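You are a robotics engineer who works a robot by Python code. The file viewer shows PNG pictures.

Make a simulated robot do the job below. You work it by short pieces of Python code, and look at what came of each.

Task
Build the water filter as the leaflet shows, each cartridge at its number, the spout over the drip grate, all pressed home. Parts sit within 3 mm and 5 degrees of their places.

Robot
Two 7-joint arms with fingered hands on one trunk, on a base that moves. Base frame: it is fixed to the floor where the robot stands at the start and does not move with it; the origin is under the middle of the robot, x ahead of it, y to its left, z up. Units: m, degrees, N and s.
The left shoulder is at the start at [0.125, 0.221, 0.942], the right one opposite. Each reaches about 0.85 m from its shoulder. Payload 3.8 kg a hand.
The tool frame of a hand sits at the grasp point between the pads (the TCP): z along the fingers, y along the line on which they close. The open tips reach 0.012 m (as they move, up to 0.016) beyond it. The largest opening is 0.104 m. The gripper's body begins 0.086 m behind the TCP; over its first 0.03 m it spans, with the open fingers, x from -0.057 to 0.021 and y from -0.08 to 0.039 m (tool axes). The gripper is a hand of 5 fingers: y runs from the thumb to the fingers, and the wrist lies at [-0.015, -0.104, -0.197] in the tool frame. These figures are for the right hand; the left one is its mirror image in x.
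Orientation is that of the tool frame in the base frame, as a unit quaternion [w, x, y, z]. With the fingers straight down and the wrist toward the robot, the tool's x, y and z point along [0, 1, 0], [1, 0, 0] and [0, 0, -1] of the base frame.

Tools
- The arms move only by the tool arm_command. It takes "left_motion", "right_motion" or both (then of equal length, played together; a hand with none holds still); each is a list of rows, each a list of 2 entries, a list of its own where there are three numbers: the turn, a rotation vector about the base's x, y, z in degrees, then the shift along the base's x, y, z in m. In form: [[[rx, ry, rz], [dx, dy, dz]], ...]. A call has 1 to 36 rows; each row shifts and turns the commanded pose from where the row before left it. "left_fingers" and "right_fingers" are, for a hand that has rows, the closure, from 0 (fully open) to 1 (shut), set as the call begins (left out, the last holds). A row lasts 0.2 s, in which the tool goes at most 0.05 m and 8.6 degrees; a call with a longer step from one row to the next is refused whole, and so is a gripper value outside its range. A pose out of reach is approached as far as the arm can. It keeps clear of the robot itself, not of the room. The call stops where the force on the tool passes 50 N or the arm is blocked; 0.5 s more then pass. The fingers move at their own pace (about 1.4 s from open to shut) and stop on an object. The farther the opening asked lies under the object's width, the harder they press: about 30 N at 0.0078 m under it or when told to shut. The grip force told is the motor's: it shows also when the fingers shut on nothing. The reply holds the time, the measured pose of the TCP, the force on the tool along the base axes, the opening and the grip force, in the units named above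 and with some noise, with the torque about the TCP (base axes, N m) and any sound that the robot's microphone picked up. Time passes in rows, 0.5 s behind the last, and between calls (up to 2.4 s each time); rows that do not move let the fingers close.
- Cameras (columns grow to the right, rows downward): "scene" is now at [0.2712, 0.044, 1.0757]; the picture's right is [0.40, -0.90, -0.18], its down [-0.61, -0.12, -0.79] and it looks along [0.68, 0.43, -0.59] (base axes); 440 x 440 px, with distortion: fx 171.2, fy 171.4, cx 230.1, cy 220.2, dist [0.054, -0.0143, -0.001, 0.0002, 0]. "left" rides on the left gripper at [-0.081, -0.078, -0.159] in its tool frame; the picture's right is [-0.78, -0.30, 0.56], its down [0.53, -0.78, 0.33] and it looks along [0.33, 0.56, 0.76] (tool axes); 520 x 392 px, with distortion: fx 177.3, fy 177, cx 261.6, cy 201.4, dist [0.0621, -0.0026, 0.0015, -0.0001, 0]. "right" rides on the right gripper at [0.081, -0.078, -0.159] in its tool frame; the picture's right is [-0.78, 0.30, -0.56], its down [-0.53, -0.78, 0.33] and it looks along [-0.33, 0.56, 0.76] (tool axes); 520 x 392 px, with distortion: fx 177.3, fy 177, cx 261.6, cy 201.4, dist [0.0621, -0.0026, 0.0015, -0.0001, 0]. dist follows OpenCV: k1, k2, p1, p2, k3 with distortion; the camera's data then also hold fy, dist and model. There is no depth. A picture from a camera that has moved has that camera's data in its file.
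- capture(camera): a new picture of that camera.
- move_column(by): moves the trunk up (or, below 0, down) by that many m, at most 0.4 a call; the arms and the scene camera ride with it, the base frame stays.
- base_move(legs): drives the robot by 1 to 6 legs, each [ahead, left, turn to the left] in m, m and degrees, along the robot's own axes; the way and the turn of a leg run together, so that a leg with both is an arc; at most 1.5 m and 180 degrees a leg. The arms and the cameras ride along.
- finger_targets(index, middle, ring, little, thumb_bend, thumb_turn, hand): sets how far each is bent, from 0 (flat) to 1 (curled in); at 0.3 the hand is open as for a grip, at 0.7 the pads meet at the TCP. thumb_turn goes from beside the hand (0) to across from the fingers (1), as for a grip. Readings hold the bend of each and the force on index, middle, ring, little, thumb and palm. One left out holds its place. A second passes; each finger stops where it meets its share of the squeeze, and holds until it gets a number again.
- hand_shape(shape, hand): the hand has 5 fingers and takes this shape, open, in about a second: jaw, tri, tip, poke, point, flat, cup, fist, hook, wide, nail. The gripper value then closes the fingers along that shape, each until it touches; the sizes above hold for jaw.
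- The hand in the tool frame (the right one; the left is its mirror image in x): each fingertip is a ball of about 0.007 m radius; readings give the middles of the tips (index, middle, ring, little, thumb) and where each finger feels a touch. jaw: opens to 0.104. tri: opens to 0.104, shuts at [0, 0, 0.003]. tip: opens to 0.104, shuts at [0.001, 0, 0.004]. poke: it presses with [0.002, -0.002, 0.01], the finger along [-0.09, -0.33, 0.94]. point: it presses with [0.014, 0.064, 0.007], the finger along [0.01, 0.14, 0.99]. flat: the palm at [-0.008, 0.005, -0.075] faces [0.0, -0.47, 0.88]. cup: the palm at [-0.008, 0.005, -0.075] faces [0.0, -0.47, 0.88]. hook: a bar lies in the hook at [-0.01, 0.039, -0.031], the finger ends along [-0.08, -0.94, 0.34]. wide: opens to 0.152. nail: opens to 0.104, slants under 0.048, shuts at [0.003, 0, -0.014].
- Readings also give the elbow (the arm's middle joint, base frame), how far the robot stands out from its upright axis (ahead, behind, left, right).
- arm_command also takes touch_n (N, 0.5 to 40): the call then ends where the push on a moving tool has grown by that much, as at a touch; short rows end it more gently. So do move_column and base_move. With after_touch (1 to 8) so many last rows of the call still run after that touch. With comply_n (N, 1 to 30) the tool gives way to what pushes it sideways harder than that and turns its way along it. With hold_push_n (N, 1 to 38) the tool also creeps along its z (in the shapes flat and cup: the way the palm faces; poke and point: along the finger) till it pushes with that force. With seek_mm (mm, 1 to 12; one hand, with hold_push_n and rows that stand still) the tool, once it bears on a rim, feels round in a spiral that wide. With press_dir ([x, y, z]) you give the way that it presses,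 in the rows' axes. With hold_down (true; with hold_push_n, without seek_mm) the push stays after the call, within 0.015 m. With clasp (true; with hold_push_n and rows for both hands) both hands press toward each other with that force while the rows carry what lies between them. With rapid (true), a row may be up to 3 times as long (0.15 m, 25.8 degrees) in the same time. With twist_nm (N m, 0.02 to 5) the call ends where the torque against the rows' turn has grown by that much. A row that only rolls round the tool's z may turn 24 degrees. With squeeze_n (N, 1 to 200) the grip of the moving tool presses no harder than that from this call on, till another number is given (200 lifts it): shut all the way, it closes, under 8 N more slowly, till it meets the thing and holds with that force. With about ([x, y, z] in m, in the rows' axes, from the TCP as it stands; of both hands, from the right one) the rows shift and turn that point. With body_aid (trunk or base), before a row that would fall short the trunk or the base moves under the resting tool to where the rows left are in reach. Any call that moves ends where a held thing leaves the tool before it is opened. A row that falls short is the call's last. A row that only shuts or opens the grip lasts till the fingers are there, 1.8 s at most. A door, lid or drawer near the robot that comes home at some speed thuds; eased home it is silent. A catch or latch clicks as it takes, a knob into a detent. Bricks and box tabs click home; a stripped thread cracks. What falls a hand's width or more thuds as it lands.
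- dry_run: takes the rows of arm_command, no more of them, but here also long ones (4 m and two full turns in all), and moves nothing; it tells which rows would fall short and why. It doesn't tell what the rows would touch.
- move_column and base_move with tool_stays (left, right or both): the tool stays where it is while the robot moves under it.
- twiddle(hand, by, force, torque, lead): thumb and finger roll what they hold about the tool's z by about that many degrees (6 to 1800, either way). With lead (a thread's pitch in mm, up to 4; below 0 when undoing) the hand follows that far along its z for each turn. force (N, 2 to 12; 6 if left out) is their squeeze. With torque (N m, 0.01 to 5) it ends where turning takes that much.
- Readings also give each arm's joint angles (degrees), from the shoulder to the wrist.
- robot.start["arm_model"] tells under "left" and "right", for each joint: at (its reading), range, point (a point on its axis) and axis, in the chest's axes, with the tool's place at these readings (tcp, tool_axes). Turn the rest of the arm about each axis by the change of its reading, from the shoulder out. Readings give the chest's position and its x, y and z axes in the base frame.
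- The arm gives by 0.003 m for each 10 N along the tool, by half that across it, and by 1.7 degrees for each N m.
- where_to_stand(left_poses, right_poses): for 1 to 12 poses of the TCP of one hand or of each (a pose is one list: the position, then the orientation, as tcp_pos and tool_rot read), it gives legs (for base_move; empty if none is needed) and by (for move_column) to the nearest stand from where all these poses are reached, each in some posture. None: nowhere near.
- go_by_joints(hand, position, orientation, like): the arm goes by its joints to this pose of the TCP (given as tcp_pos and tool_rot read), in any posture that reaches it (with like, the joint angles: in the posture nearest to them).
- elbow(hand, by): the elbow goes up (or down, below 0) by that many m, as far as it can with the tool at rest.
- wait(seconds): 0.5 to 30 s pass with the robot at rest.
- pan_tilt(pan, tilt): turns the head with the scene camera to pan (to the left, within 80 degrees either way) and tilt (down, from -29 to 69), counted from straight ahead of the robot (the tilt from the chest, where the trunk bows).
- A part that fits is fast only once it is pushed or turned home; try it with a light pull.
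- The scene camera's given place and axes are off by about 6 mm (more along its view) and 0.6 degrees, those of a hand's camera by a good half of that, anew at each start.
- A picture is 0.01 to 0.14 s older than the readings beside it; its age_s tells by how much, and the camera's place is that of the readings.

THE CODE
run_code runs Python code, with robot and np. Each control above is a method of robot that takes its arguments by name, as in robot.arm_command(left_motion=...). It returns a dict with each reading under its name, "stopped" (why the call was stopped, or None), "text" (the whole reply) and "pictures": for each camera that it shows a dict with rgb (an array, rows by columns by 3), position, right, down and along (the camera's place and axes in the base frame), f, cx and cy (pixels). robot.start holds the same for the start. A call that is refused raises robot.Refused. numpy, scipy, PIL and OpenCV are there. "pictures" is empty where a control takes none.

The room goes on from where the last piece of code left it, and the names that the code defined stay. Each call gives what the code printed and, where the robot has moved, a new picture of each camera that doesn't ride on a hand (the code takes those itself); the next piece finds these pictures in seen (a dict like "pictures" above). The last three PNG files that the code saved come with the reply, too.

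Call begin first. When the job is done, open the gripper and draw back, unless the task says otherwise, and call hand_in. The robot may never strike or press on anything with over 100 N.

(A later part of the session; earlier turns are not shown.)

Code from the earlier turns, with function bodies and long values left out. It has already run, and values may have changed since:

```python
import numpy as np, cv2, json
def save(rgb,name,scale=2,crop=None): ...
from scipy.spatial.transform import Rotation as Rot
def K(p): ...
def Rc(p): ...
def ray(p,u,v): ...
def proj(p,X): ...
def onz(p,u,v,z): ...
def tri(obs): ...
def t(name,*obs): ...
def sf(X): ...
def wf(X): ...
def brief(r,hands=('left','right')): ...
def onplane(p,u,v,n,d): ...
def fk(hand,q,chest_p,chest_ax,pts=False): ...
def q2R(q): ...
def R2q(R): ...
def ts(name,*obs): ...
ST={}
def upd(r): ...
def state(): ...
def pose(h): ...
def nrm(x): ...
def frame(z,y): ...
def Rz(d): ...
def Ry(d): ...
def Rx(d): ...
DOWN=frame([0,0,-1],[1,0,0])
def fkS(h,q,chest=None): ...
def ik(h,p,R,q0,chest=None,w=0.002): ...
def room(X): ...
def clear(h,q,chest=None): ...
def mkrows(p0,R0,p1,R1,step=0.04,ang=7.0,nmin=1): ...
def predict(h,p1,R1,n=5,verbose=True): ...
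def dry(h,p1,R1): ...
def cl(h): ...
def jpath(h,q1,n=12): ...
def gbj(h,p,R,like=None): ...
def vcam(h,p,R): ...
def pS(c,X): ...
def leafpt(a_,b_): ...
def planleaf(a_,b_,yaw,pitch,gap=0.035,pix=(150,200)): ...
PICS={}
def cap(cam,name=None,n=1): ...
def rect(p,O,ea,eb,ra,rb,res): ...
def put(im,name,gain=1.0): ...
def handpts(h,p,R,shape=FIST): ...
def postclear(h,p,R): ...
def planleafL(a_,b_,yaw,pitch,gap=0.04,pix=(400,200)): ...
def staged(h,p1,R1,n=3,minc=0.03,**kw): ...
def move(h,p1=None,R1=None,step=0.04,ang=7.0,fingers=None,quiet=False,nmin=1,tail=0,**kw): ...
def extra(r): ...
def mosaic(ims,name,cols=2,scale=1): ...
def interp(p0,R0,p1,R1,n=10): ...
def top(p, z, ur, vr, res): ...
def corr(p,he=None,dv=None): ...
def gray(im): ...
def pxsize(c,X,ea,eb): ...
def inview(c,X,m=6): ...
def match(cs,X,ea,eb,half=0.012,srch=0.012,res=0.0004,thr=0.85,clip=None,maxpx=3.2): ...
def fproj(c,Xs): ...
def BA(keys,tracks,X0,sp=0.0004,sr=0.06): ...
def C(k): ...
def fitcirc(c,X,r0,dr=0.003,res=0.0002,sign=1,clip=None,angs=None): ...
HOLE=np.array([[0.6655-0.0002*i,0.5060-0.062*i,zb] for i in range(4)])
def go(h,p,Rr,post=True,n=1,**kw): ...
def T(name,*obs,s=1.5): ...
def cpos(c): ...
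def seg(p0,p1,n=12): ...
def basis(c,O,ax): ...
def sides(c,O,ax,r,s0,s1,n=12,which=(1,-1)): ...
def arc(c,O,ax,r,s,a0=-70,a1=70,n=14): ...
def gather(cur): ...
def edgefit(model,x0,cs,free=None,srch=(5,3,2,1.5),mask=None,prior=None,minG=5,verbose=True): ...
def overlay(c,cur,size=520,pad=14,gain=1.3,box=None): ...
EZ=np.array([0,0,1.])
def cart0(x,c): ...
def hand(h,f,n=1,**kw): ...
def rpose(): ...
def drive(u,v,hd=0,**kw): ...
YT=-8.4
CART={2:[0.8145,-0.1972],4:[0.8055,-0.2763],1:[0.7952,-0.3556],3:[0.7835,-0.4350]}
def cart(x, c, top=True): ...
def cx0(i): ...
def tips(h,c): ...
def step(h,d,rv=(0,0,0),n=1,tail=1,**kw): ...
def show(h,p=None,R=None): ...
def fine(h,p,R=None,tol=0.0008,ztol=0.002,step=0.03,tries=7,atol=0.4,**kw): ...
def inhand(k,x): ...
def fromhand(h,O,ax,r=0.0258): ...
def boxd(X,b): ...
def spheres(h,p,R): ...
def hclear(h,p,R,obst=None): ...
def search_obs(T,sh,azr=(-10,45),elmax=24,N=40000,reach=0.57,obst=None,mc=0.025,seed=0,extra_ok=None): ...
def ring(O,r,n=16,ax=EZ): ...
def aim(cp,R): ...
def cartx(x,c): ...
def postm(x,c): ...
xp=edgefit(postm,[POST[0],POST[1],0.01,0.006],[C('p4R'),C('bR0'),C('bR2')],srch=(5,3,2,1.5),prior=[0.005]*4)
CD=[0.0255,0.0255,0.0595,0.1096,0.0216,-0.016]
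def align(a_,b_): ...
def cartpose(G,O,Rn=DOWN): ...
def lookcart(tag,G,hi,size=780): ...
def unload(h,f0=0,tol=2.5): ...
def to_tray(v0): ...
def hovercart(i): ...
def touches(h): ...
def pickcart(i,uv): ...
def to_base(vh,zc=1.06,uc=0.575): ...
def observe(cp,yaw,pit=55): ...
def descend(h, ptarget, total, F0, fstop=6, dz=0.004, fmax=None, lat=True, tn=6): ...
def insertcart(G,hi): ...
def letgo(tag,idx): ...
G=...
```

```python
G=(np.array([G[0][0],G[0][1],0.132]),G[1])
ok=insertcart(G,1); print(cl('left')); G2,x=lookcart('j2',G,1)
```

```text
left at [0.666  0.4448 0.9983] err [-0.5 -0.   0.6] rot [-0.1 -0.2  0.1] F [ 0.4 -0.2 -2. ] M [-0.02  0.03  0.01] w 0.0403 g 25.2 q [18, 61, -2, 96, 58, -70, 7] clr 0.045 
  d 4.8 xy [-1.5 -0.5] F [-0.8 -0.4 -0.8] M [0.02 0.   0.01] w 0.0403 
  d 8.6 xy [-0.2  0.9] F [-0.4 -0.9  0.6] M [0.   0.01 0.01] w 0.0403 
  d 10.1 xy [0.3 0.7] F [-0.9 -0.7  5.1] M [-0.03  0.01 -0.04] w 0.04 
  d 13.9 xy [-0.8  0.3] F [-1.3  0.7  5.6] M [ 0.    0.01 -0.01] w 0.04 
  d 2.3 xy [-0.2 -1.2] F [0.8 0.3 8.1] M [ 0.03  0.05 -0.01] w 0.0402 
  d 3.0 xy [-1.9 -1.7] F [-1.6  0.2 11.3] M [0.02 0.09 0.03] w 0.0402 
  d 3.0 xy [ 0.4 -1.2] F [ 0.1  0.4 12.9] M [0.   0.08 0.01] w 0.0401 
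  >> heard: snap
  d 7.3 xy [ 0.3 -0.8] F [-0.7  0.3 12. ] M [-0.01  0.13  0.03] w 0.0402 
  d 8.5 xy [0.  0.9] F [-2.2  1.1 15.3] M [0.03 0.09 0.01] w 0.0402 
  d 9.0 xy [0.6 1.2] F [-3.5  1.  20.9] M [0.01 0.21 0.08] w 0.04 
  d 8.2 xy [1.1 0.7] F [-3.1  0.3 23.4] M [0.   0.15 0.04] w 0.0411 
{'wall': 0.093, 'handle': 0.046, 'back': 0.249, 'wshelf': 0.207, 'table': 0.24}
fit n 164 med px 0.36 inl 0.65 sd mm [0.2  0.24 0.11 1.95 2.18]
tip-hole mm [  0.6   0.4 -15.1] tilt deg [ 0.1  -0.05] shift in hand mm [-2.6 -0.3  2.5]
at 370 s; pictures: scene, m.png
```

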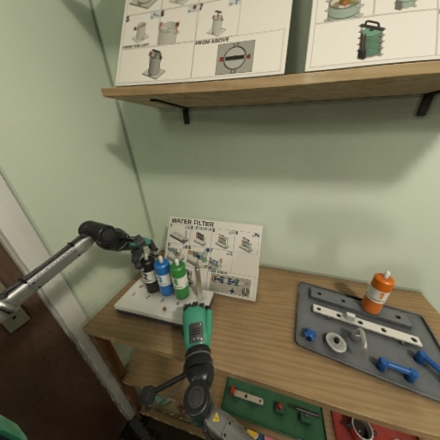

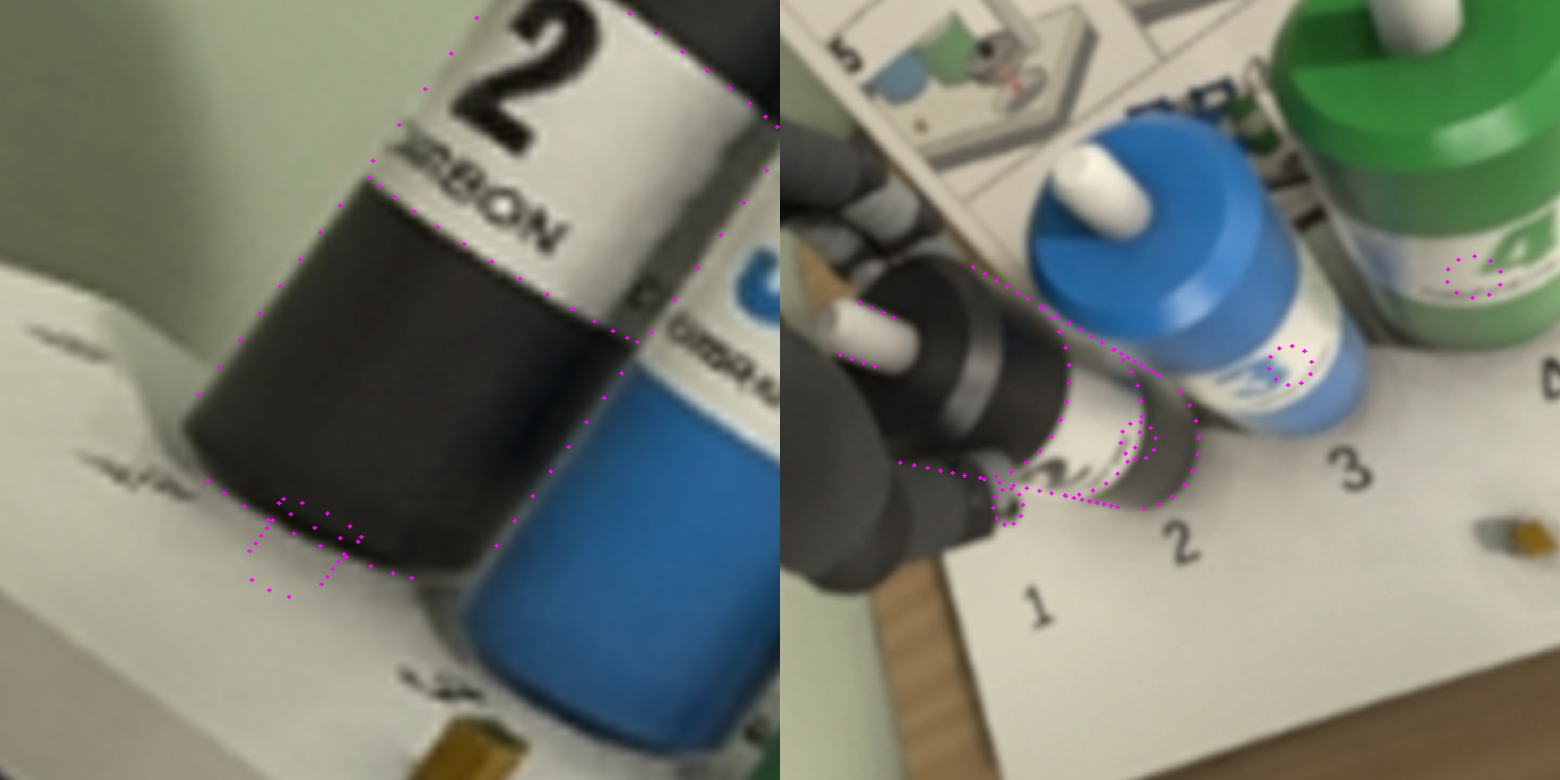

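```python
letgo('k2',[1,2,3])
to_tray(-0.50)
RT=Rz(YT+15)@DOWN
hovercart(1)
```

```text
left at [0.666  0.4454 0.9776]   F [1.5 0.8 2.3] M [ 0.01 -0.02  0.06] w 0.0406 g 24.9 q [16, 60, -2, 96, 57, -67, 7] clr 0.043 
left closure 0.25 w 0.0781 g 0.1 ff [0.0, 0.1, 0.1, 0.0, 0.0, 0.1] F [ 1.4 -0.1 -0.1] stop None
   tips [[-9.5, 46.3, 4.1], [8.6, 45.2, 3.5], [24.6, -6.7, -56.2], [35.2, -7.6, -64.0], [0.3, -47.0, 2.6]] bend [0.4, 0.4, 0.95, 0.97, 0.41, 0.99]
left at [0.6685 0.4445 1.0495] err [ 1.  -0.6 -4.1] 0.3 F [0.6 0.4 1.1] w 0.0781 g 0.1 q [26, 62, -3, 96, 60, -77, 8] 
2 [ 2.  -0.4 -0. ] [-0.9  0.5]
3 [-0.9  2.4 -0. ] [ 0.1 -0.9]
4 [ 0.1 -0.2 -0.2] [0.5 0.2]
left at [0.6222 0.2432 1.0852] err [2.2 0.3 0.2] 0.4 F [-0.8 -0.1 -0.1] w 0.0781 g 0.0 q [39, 52, -19, 124, 47, -96, 37] 
{'wall': 0.117, 'handle': 0.068, 'back': 0.295, 'wshelf': 0.149, 'table': 0.291}
robot (array([ 0.1496, -0.5044]), 0.0) stop None out [0.546, 0.348, 0.526, 0.533]
robot (array([ 0.179 , -0.4986]), -0.3000000000000007) stop None out [0.546, 0.36, 0.526, 0.532]
t 390.2 stopped: None base [0.3715, -0.3776, 24.5] trunk [-0.315, 0.141] out [0.546, 0.36, 0.526, 0.532]
  left S [ 0.6522 -0.2507  1.0848] F [-0.2 -0.7 -1.2] w 0.0781 g 0.1 elb [ 0.335 -0.053  1.107] q [38.4, 52.3, -19.0, 123.5, 47.7, -95.4, 37.4]
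  right S [ 0.6246 -0.6019  0.9682] F [0.2 0.  0. ] w 0.0963 g 0.0 elb [ 0.241 -0.96   1.071] q [8.9, 58.4, -51.5, 127.6, -66.1, -39.6, 106.7]
left at [ 0.7328 -0.354   1.0703] err [-2.3  1.4  0.3] 0.3 F [-0.1  0.4  0.2] w 0.0796 g 0.0 q [56, 29, -39, 104, 30, -100, 45] 
{'wall': 0.711, 'handle': 0.653, 'back': 0.183, 'wshelf': 0.091, 'table': 0.243}
left at [ 0.7952 -0.3567  1.0247] err [ 0.1 -1.3 -0.3] rot [-0.3 -0.  -0.2] F [ 0.1 -0.4 -0.1] M [-0.01  0.    0.  ] w 0.0796 g 0.1 q [57, 24, -41, 87, 27, -88, 41] clr 0.121 
fit n 78 med px 0.41 inl 0.77 sd mm [0.16 0.27]
[ 0.7951 -0.3556] [0.7951, -0.3554]
at 398 s; pictures: scene, k.png, m.png
```

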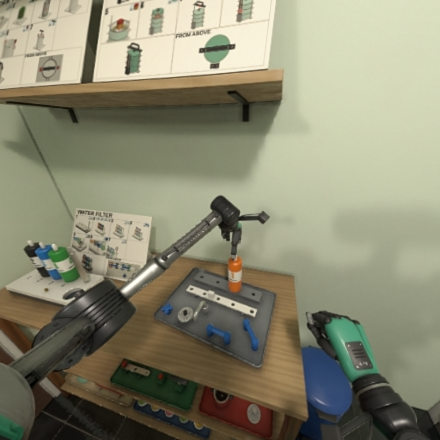

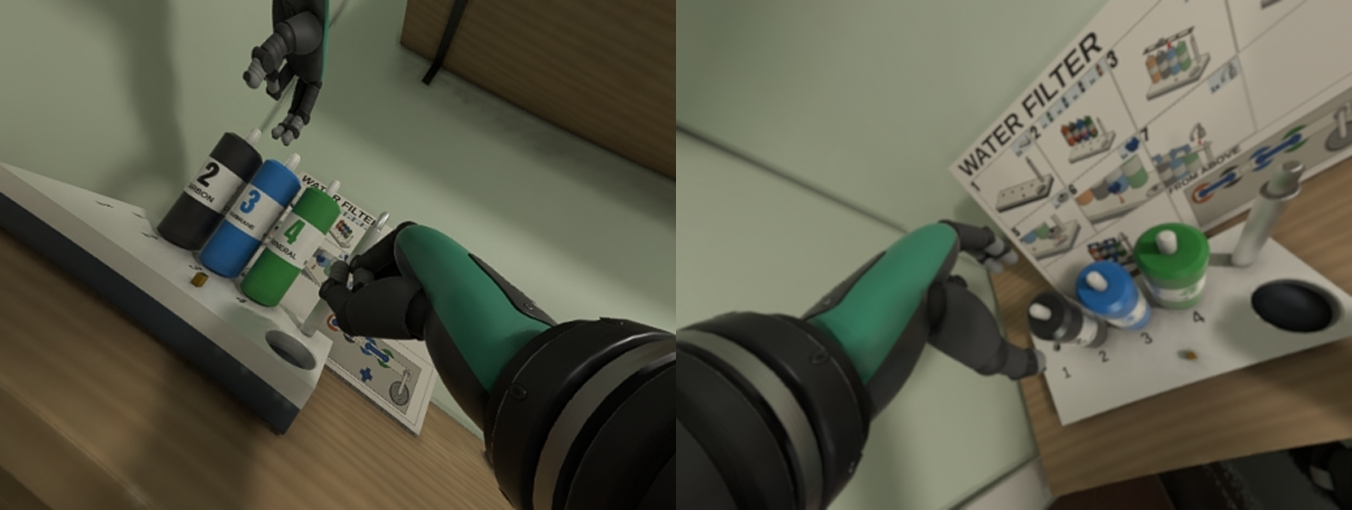

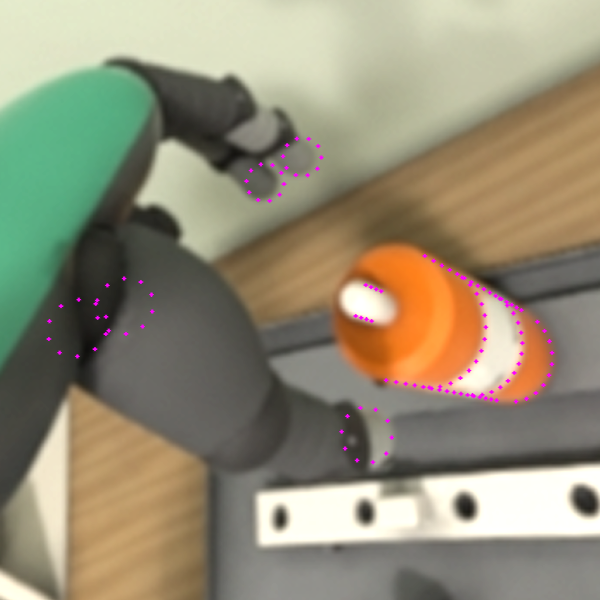

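```python
G=pickcart(1,[0.7953,-0.3555]); R15=Rz(15)@DOWN
if G is not None:
    (u0,vv),_=rpose()
    staged('left',[0.605,vv+0.25,1.05],R15,2,step=0.025)
    drive(0.145,vv); drive(0.145,-0.04); state()
    predict('left',[0.58,0.505,1.04],R15)
    ok=staged('left',[0.58,0.505,1.04],R15,4,step=0.025)
    predict('left',[HOLE[0,0],HOLE[0,1],0.975],R15)
```

```text
left at [ 0.7947 -0.3552  0.9852] err [-0.6  0.3  0.2] rot [0.  0.2 0. ] F [-0.7  0.8 -0.4] M [-0.01 -0.04 -0.01] w 0.0796 g 0.1 q [54, 25, -42, 86, 24, -84, 42] clr 0.121 
left at [ 0.7958 -0.3554  0.9543] err [ 0.5  0.1 -0.7] rot [0.  0.2 0. ] F [-0.4 -0.1 -0.5] M [ 0.01  0.02 -0.01] w 0.0796 g 0.0 q [52, 25, -44, 84, 24, -80, 43] clr 0.121 
left closure 0.45 w 0.0562 g 0.2 ff [0.0, 0.0, 0.0, 0.1, 0.0, 0.1] F [0.9 0.3 0.1] stop None
   tips [[-9.3, 34.7, 3.9], [8.2, 35.3, 3.6], [24.6, -7.2, -54.9], [37.6, -8.5, -61.3], [0.0, -36.7, 3.1]] bend [0.48, 0.48, 0.95, 0.96, 0.49, 1.0]
left closure 1.0 w 0.0409 g 25.4 ff [11.4, 11.7, 0.0, 0.1, 23.5, 0.0] F [-1.2  0.5 -0.1] stop None
   tips [[-9.0, 29.0, 4.4], [8.7, 28.9, 4.2], [25.3, -7.2, -63.4], [36.5, -5.5, -68.1], [-0.2, -28.7, 2.7]] bend [0.53, 0.53, 1.0, 1.0, 0.55, 1.0]
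left at [ 0.7958 -0.3553  0.9543]   F [-1.2  0.5 -0.1] M [ 0.    0.01 -0.02] w 0.0409 g 25.4 q [52, 25, -44, 84, 24, -80, 43] clr 0.12 
['left_touch: [[-0.0079, 0.0262, 0.0041], [0.0078, 0.0247, 0.0039], -, -, [-0.0005, -0.0249, 0.003]]']
left at [ 0.7948 -0.3548  0.9625]   F [ 0.3  0.9 -3.3] M [0.01 0.04 0.01] w 0.0407 g 24.5 q [52, 25, -44, 85, 24, -81, 43] clr 0.12 
left at [ 0.7952 -0.3552  0.9775]   F [ 0.5  0.1 -2.5] M [ 0.04 -0.01 -0.01] w 0.0407 g 24.8 q [53, 25, -43, 86, 25, -82, 42] clr 0.121 
left at [ 0.794  -0.3537  1.0074]   F [ 0.4  0.  -1.8] M [0.01 0.   0.02] w 0.0407 g 25.5 q [56, 25, -42, 87, 26, -86, 42] clr 0.121 
left at [ 0.7957 -0.3537  1.062 ]   F [ 1.3  0.5 -2.1] M [-0.    0.01  0.01] w 0.0403 g 24.8 q [61, 24, -40, 87, 28, -92, 40] clr 0.091 
['left_touch: [[-0.0073, 0.0253, 0.0037], [0.0071, 0.025, 0.0036], -, -, [0.0003, -0.0252, 0.0032]]']
left at [ 0.6019 -0.2497  1.05  ] err [-3.1 -1.1  0. ] 0.3 F [-0.1 -0.2 -2.3] w 0.0404 g 24.7 q [28, 56, -18, 135, 39, -100, 57] 
{'wall': 0.602, 'handle': 0.544, 'back': 0.313, 'wshelf': 0.186, 'table': 0.287}
robot (array([ 0.1433, -0.4988]), 0.3000000000000007) stop None out [0.485, 0.355, 0.538, 0.532]
robot (array([ 0.1449, -0.045 ]), 0.0) stop None out [0.486, 0.357, 0.538, 0.532]
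pred left [ -3.  57.  33. 102.  55. -82.   7.] err 0.0 {'wall': 0.08, 'handle': 0.08, 'back': 0.334, 'wshelf': 0.208, 'table': 0.305}
left at [0.5812 0.5047 1.0441] err [ 1.2 -0.3  4.1] 0.3 F [ 0.1  0.3 -2.2] w 0.0396 g 24.9 q [-8, 61, 34, 102, 58, -79, 10] 
{'wall': 0.081, 'handle': 0.087, 'back': 0.336, 'wshelf': 0.206, 'table': 0.309}
pred left [ 20.  60.   2.  83.  53. -67.   8.] err 0.0 {'wall': 0.079, 'handle': 0.079, 'back': 0.249, 'wshelf': 0.199, 'table': 0.24}
at 425 s; pictures: scene, m.png
```

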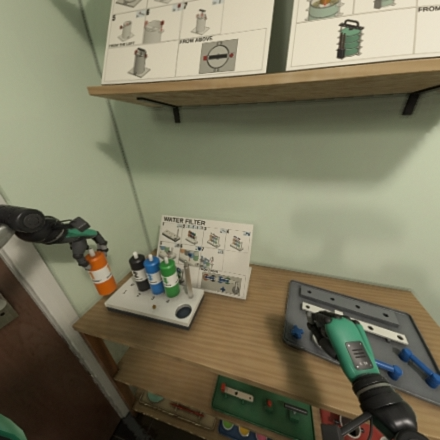

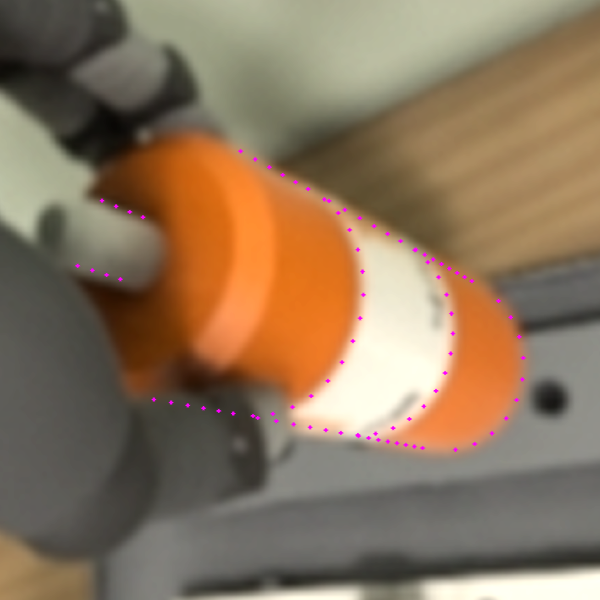

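```python
fine('left',[HOLE[0,0],HOLE[0,1]+0.002,1.02],R15,step=0.015,touch_n=4,tries=2)
observe([0.385,0.23,0.93],25)
G,x=lookcart('p1',G,0); print(G)
```

```text
left at [0.6639 0.5092 1.0191] err [-1.6  1.2 -0.9] rot [ 0.1 -0.2 -0.1] F [-0.2  1.1 -2.2] M [ 0.02  0.01 -0.02] w 0.0396 g 24.6 q [22, 67, -2, 84, 59, -68, 11] clr 0.078 
obs clearance 0.03
right at [0.5766 0.2285 0.9027] err [-1.2 -2.   0. ] 0.6 F [ 1.  -0.8  0.7] w 0.0963 g 0.0 q [29, -9, -81, 71, -73, -53, 99] 
fit n 170 med px 0.31 inl 0.66 sd mm [0.18 0.2  0.1  1.69 2.1 ]
tip-hole mm [-0.5  2.8 25.8] tilt deg [-0.81 -0.64] shift in hand mm [0.1 1.1 1.2]
(array([0.001 , 0.0004, 0.1318]), array([-0.0072, -0.0121, -0.9999]))
at 438 s; pictures: scene, m.png
```

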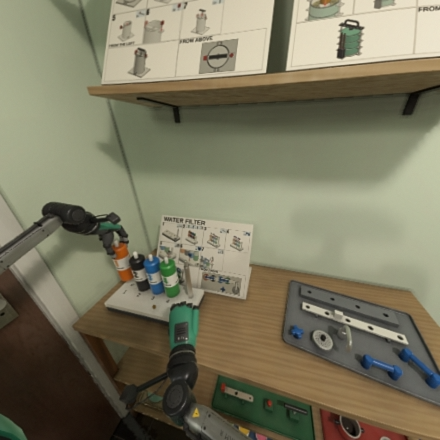

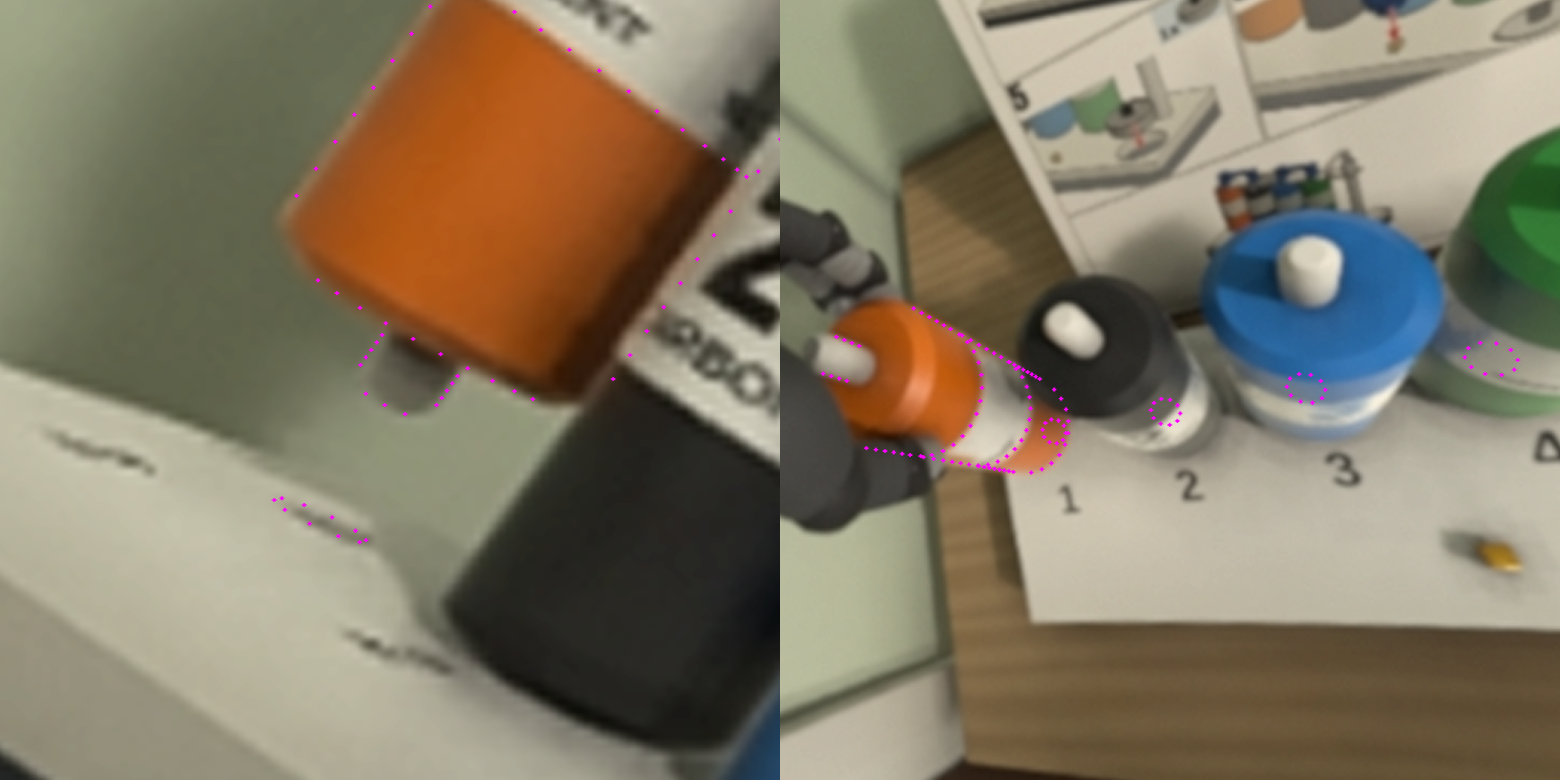

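```python
def insertcart(G,hi,Rn=DOWN,off=(0.0003,0)):
    p,Rr=cartpose(G,HOLE[hi]+[off[0],off[1],0.020],Rn); fine('left',p,Rr,step=0.01,touch_n=4,tol=0.0007,atol=0.35)
    F0=np.array([0,0,-2.5])
    d=descend('left',p,0.013,F0,fstop=7)
    if d<0.009: print('not in'); return False
    descend('left',p,0.022-d+0.002,F0,fstop=22,dz=0.003,lat=False,tn=15); return True
G=(G[0],nrm(G[1]+np.array([0,0,-1.])))
ok=insertcart(G,0,R15,(0.0008,-0.0005)); print(cl('left')); G2,x=lookcart('j1',G,0)
```

```text
left at [0.6668 0.5048 0.997 ] err [-0.  -0.3 -0.5] rot [-0.2 -0.1  0.1] F [-0.2  0.2 -3.4] M [ 0.03 -0.    0.01] w 0.0396 g 25.1 q [22, 65, -3, 83, 58, -67, 11] clr 0.079 
  d 3.9 xy [0.4 0.8] F [-0.4 -0.5  0.7] M [0.   0.   0.01] w 0.0396 
  d 6.7 xy [ 0.1 -1.2] F [-0.6  0.4  1. ] M [ 0.02 -0.05  0.03] w 0.0396 
  d 9.9 xy [0.7 0.3] F [ 1.1 -1.   5.4] M [ 0.03 -0.03  0.02] w 0.0395 
  d 13.5 xy [-2.4  1.6] F [ 1.4 -0.4  4.6] M [ 0.08 -0.1  -0.02] w 0.0395 
  d 1.6 xy [-0.7  2.5] F [ 0.3 -0.9  8.4] M [ 0.07 -0.06 -0.01] w 0.0399 
  d 1.8 xy [-1.9  0.6] F [-0.9 -0.1 10.8] M [0.03 0.03 0.04] w 0.0399 
  d 2.7 xy [-1.8 -0.5] F [-0.7 -0.2 14.3] M [ 0.06 -0.05  0.  ] w 0.0399 
  >> heard: snap
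  d 5.8 xy [-1.4  1.2] F [ 0.5 -0.4 13.3] M [0.01 0.02 0.01] w 0.0399 
  d 6.2 xy [-0.9  1.1] F [ 0.4  0.4 16.8] M [0.01 0.03 0.02] w 0.04 
  d 7.5 xy [0.1 0.4] F [ 0.8  1.7 19.1] M [0.   0.05 0.  ] w 0.0401 
  d 7.9 xy [-0.1  0.5] F [ 1.1  0.7 22.8] M [0.01 0.05 0.04] w 0.0403 
{'wall': 0.079, 'handle': 0.083, 'back': 0.251, 'wshelf': 0.207, 'table': 0.241}
fit n 139 med px 0.26 inl 0.64 sd mm [0.2  0.25 0.11 1.83 2.5 ]
tip-hole mm [  0.3   0.2 -14.7] tilt deg [-0.47 -0.41] shift in hand mm [-2.6 -0.8  3.1]
at 455 s; pictures: scene, m.png
```

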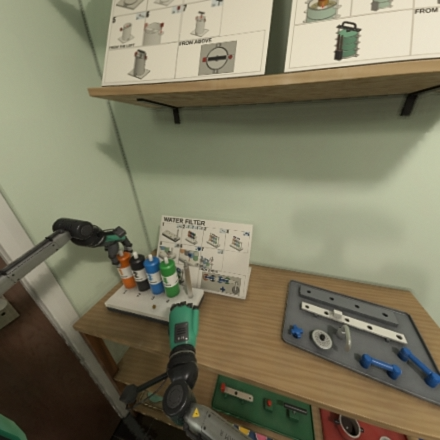

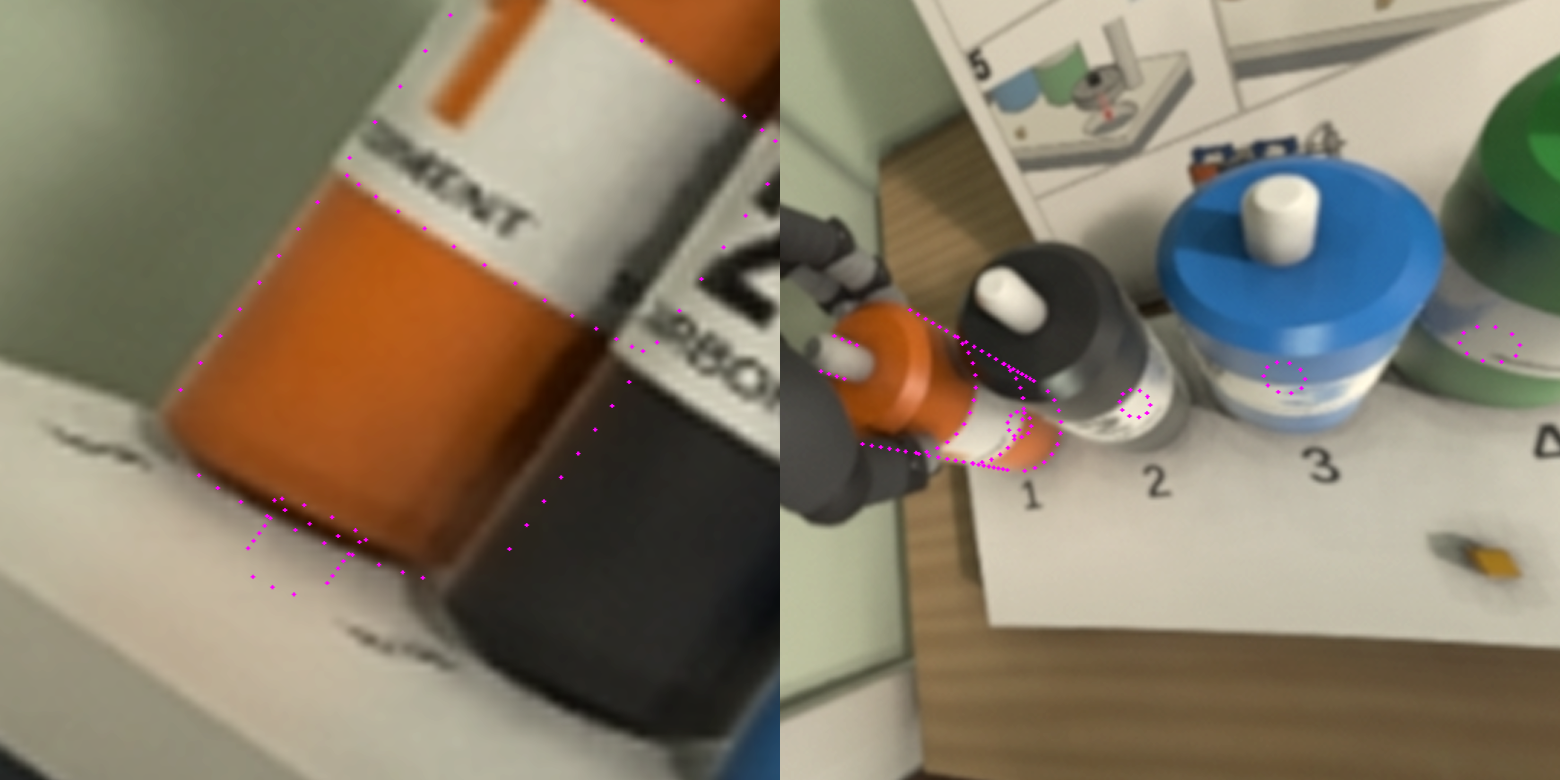

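```python
unload('left'); hand('left',0.25)
p,Rr=pose('left'); move('left',p+[0,0,0.085],R15,step=0.015,touch_n=5,tail=1); cap('left','s1',3); cap('right','s1R',3)
staged('left',[0.665,0.43,1.07],R15,1,tail=1); cap('left','s2',3)
staged('left',[0.70,0.38,1.07],Rz(5)@DOWN,1,tail=1); cap('left','s3',3)
STEM=np.array([[h_[0]+0.0004,h_[1]] for h_ in HOLE]+[[0.6655,0.2465]])
def stemm(x,c):
    O=np.array([x[0],x[1],0]); return sides(c,O,EZ,0.006,x[2]+0.004,x[2]+0.018,5)+ring(O+[0,0,x[2]],0.0215,20)+arc(c,O,EZ,0.006,x[2],-60,60,5)
res=[]
for i in range(4):
    cs=[C(k) for k in ('s1','s2','s3') if fproj(C(k),np.array([[*STEM[i],1.0]]))[0,0]>290]
    x=edgefit(stemm,[*STEM[i],0.9957],cs,srch=(3,2,1.5),prior=[0.004]*3); print(i+1,len(cs),x,((x[:2]-STEM[i])*1000).round(1)); res.append(x)
mosaic([overlay(C(k),sum([stemm(x,C(k)) for x in res],[])+postm(xp,C(k)),700) for k in ('s1','s3')],'m.png')
```

```text
left at [0.6662 0.5048 0.9772]   F [ 1.6  0.1 -1.3] M [ 0.01 -0.07  0.01] w 0.0402 g 24.6 q [19, 65, -4, 83, 57, -64, 12] clr 0.078 
left closure 0.25 w 0.0797 g 0.1 ff [0.0, 0.0, 0.0, 0.1, 0.0, 0.0] F [ 0.4  1.  -0.4] stop None
   tips [[-9.3, 46.7, 4.4], [8.6, 46.0, 3.5], [24.9, -6.5, -56.5], [37.3, -6.8, -63.2], [0.8, -48.3, 2.4]] bend [0.4, 0.4, 0.96, 0.97, 0.39, 0.99]
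left at [0.6645 0.5042 1.0627] err [-1.7 -0.8  0.9] 0.4 F [-0.6  0.6 -0.2] w 0.0797 g 0.1 q [29, 68, -4, 85, 59, -74, 12] 
left at [0.6648 0.4329 1.0678] err [-0.2  2.9 -2.2] 0.4 F [ 0.3 -0.5  0.8] w 0.0797 g 0.0 q [28, 67, -6, 97, 56, -78, 23] 
{'wall': 0.115, 'handle': 0.088, 'back': 0.25, 'wshelf': 0.129, 'table': 0.332}
left at [0.699  0.3793 1.0707] err [-1.  -0.7  0.7] 0.4 F [-0.8  0.8  1.4] w 0.0797 g 0.0 q [40, 59, -15, 94, 54, -80, 16] 
{'wall': 0.137, 'handle': 0.099, 'back': 0.217, 'wshelf': 0.108, 'table': 0.322}
Traceback (most recent call last):
  File "code61", line 12, in <module>
    x=edgefit(stemm,[*STEM[i],0.9957],cs,srch=(3,2,1.5),prior=[0.004]*3); print(i+1,len(cs),x,((x[:2]-STEM[i])*1000).round(1)); res.append(x)
  File "code29", line 35, in edgefit
    rr=np.abs(f(s.x,False))*0.3
              ~^^^^^^^^^^^
  File "code29", line 33, in f
    return np.concatenate(R_)
           ~~~~~~~~~~~~~~^^^^
ValueError: need at least one array to concatenate
at 467 s; pictures: scene
```

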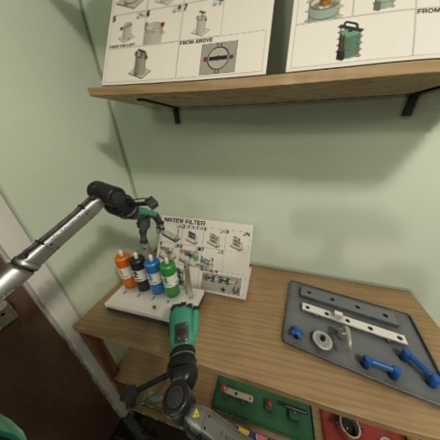

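```python
res=[]
for i,kk in enumerate([('s1',),('s1','s2'),('s1','s2','s3'),('s2','s3')]):
    cs=[C(k) for k in kk]
    x=edgefit(stemm,[*STEM[i],0.9957],cs,free=[0,1] if i==0 else None,srch=(3,2,1.5),prior=[0.004]*3); print(i+1,len(cs),x,((x[:2]-STEM[i])*1000).round(1)); res.append(x)
mosaic([overlay(C(k),sum([stemm(x,C(k)) for x in res],[])+postm(xp,C(k)),760) for k in ('s1','s3')],'m.png')
save(PICS['s1R']['rgb'],'r.png',2)
```

```text
fit n 29 med px 0.12 inl 0.83 sd mm [0.15 0.2 ]
1 1 [0.6667 0.5066 0.9957] [0.8 0.6]
fit n 56 med px 0.36 inl 0.62 sd mm [0.36 0.37 1.23]
2 2 [0.6658 0.4426 0.9995] [ 0.1 -1.4]
fit n 83 med px 0.23 inl 0.77 sd mm [0.11 0.08 0.42]
3 3 [0.665  0.3819 0.9986] [-0.5 -0.1]
fit n 62 med px 0.3 inl 0.74 sd mm [0.19 0.1  0.78]
4 2 [0.6653 0.3203 1.0019] [0.  0.3]
at 467 s; pictures: m.png, r.png
```

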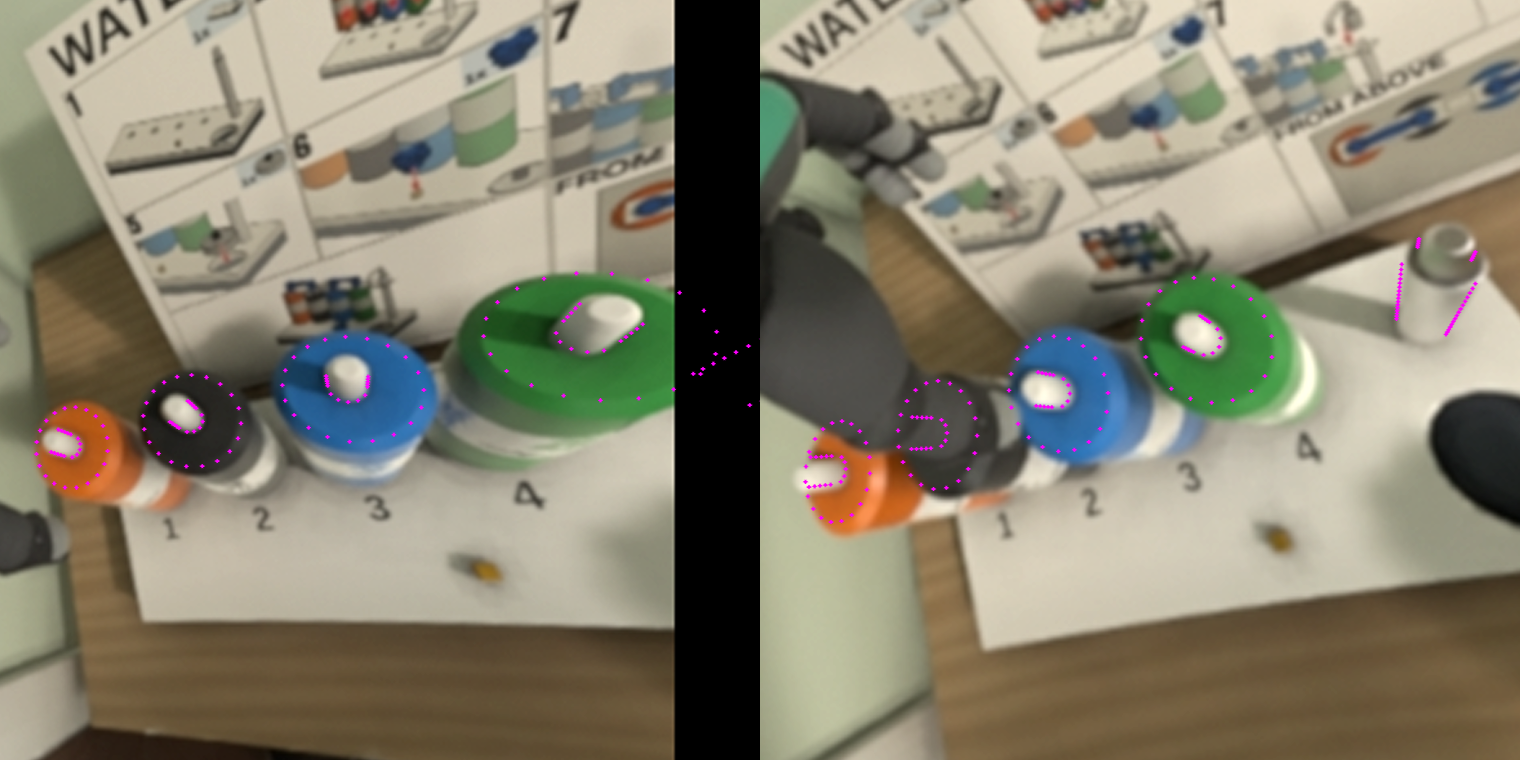

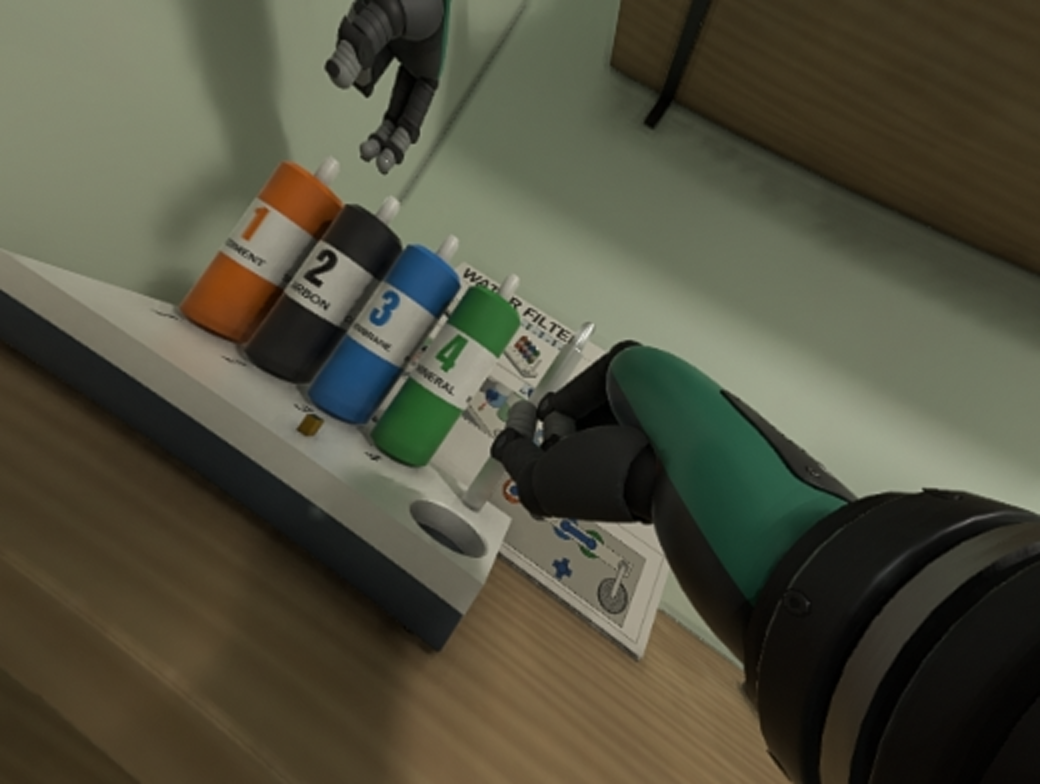

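```python
def poly(P,n=8,shrink=0.08,skip=()):
    P=np.array(P); return [seg(P[i]+(P[(i+1)%len(P)]-P[i])*shrink,P[i]+(P[(i+1)%len(P)]-P[i])*(1-shrink),n if np.isscalar(n) else n[i]) for i in range(len(P)) if i not in skip]
def rot3(x): return Rot.from_rotvec(x).as_matrix()
BH=[0.093,0.031,-0.031,-0.093,-0.167]
def barm(x,c,block=True):
    # x: O(3), rotvec(3), half width, left end, right end, hole r, hole5, block half u, half v, height, thickness
    O=np.array(x[:3]); R=rot3(x[3:6]); w,l,r_,hr,h5,bu,bv,bh,th=x[6:15]; W=lambda P: O+np.array(P)@R.T
    cur=poly(W([[w,l,0],[w,r_,0],[-w,r_,0],[-w,l,0]]),[30,4,30,4],skip=(2,))
    cur+=[seg(W([-w,l-0.01,-th]),W([-w,r_+0.01,-th]),30)]
    for h_ in BH[:4]+[h5]: cur+=ring(W([0,h_,0]),hr,12,R[:,2])
    if block: cur+=poly(W([[bu,bv,bh],[bu,-bv,bh],[-bu,-bv,bh],[-bu,bv,bh]]),4,0.15)
    return cur
xb0=[0.7345,-0.2732,0.821,0,0,np.radians(-8.5),0.014,0.109,-0.183,0.007,-0.167,0.008,0.012,0.02,0.005]
cs=[C(k) for k in ('tR2','tR3','c4aR')]
xb=edgefit(barm,xb0,cs,srch=(3,2,1.5),prior=[0.004]*3+[0.02]*3+[0.003]*9); print(xb,np.degrees(xb[3:6]))
mosaic([overlay(c,barm(xb,c),760) for c in cs[:2]],'m.png')
save(PICS['tR3']['rgb'],'r.png',12,crop=(30,70,110,150))
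```

```text
fit n 318 med px 0.24 inl 0.85 sd mm [ 0.16  0.13  0.24  1.83 10.08  1.13  0.18  0.28  0.25  0.07  0.25  0.2   0.21  0.36  0.57]
[ 0.7346 -0.2735  0.8215  0.0027  0.0077 -0.1507  0.0148  0.1102 -0.1818  0.0067 -0.1669  0.0067  0.012   0.0215  0.0006] [ 0.1573  0.4399 -8.6336]
at 467 s; pictures: m.png, r.png
```

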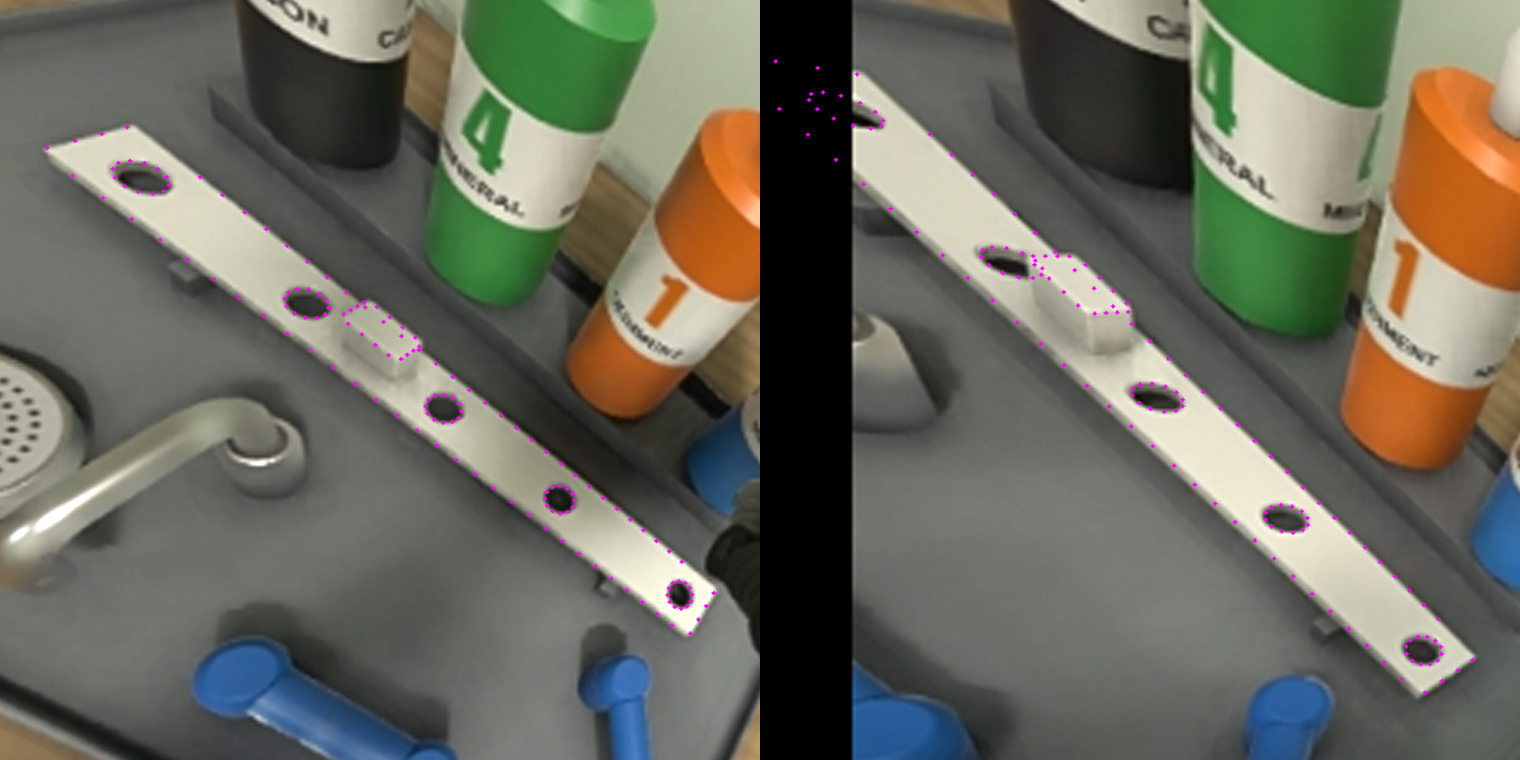

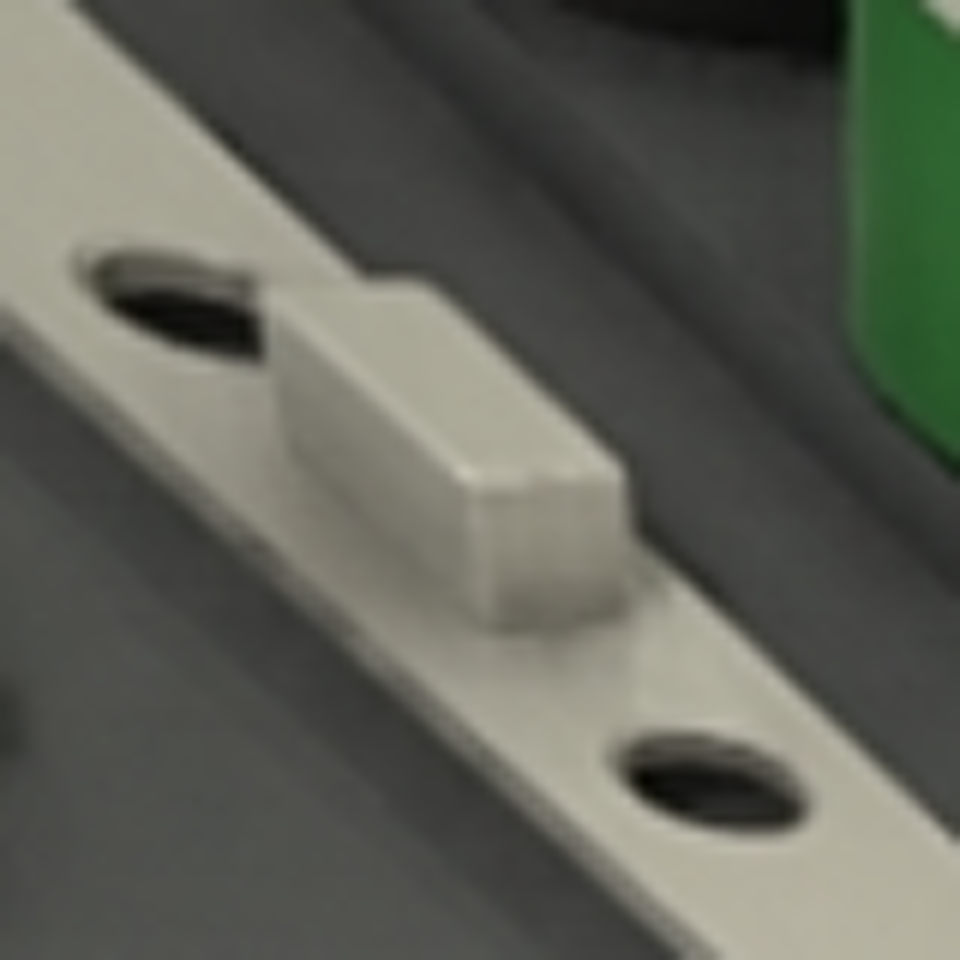

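```python
to_tray(-0.44)
RT=Rz(-8.6)@DOWN
staged('left',[0.72,-0.17,0.96],RT,2,tail=1); cap('left','sp1',3)
staged('left',[0.70,-0.20,0.94],Rz(25)@Ry(-10)@DOWN,2,tail=1); cap('left','sp2',3)
Rr=Rz(35)@Ry(-55)@DOWN; pr=aim([0.50,-0.47,0.89],Rr); print(pr)
mosaic([overlay(C(k),[seg([0.675,-0.266,0.80],[0.675,-0.266,0.87],8),seg([0.675,-0.266,0.87],[0.61,-0.258,0.87],8)],500,pad=25) for k in ('tR0','tR1','tR2','sp1','sp2','c4a')],'m.png',3)
```

```text
left at [0.62   0.2025 1.086 ] err [ 0.  -2.2  1. ] 0.3 F [-0.3  0.6  0.3] w 0.0797 g 0.0 q [39, 54, -20, 124, 49, -95, 39] 
{'wall': 0.155, 'handle': 0.106, 'back': 0.295, 'wshelf': 0.147, 'table': 0.298}
robot (array([ 0.152 , -0.4367]), 0.09999999999999787) stop None out [0.544, 0.36, 0.533, 0.534]
robot (array([ 0.1734, -0.4436]), 0.3000000000000007) stop None out [0.544, 0.355, 0.532, 0.535]
t 477.6 stopped: None base [0.3432, -0.3301, 25.1] trunk [-0.316, 0.141] out [0.544, 0.355, 0.531, 0.535]
  left S [ 0.6464 -0.1892  1.0844] F [-0.4 -0.   0.6] w 0.0797 g 0.1 elb [0.328 0.014 1.115] q [39.0, 54.0, -20.0, 123.7, 49.2, -94.7, 38.4]
  right S [ 0.6189 -0.5346  0.9695] F [-0.6  0.2  0.2] w 0.0963 g 0.0 elb [ 0.279 -0.908  1.104] q [30.3, 62.6, -74.7, 127.6, -63.9, -49.4, 111.5]
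left at [ 0.7202 -0.1696  0.961 ] err [0.2 0.4 1. ] 0.4 F [-0.1 -0.3  0.3] w 0.0797 g 0.1 q [34, 48, -27, 103, 45, -72, 20] 
{'wall': 0.569, 'handle': 0.509, 'back': 0.194, 'wshelf': 0.198, 'table': 0.226}
left at [ 0.6984 -0.2009  0.9399] err [-1.6 -0.9 -0.1] 0.4 F [ 0.4 -0.5 -0.1] w 0.0797 g 0.1 q [26, 39, -32, 114, 5, -86, 61] 
{'wall': 0.607, 'handle': 0.547, 'back': 0.232, 'wshelf': 0.254, 'table': 0.201}
[ 0.6898 -0.436   0.8627]
at 482 s; pictures: scene, m.png
```

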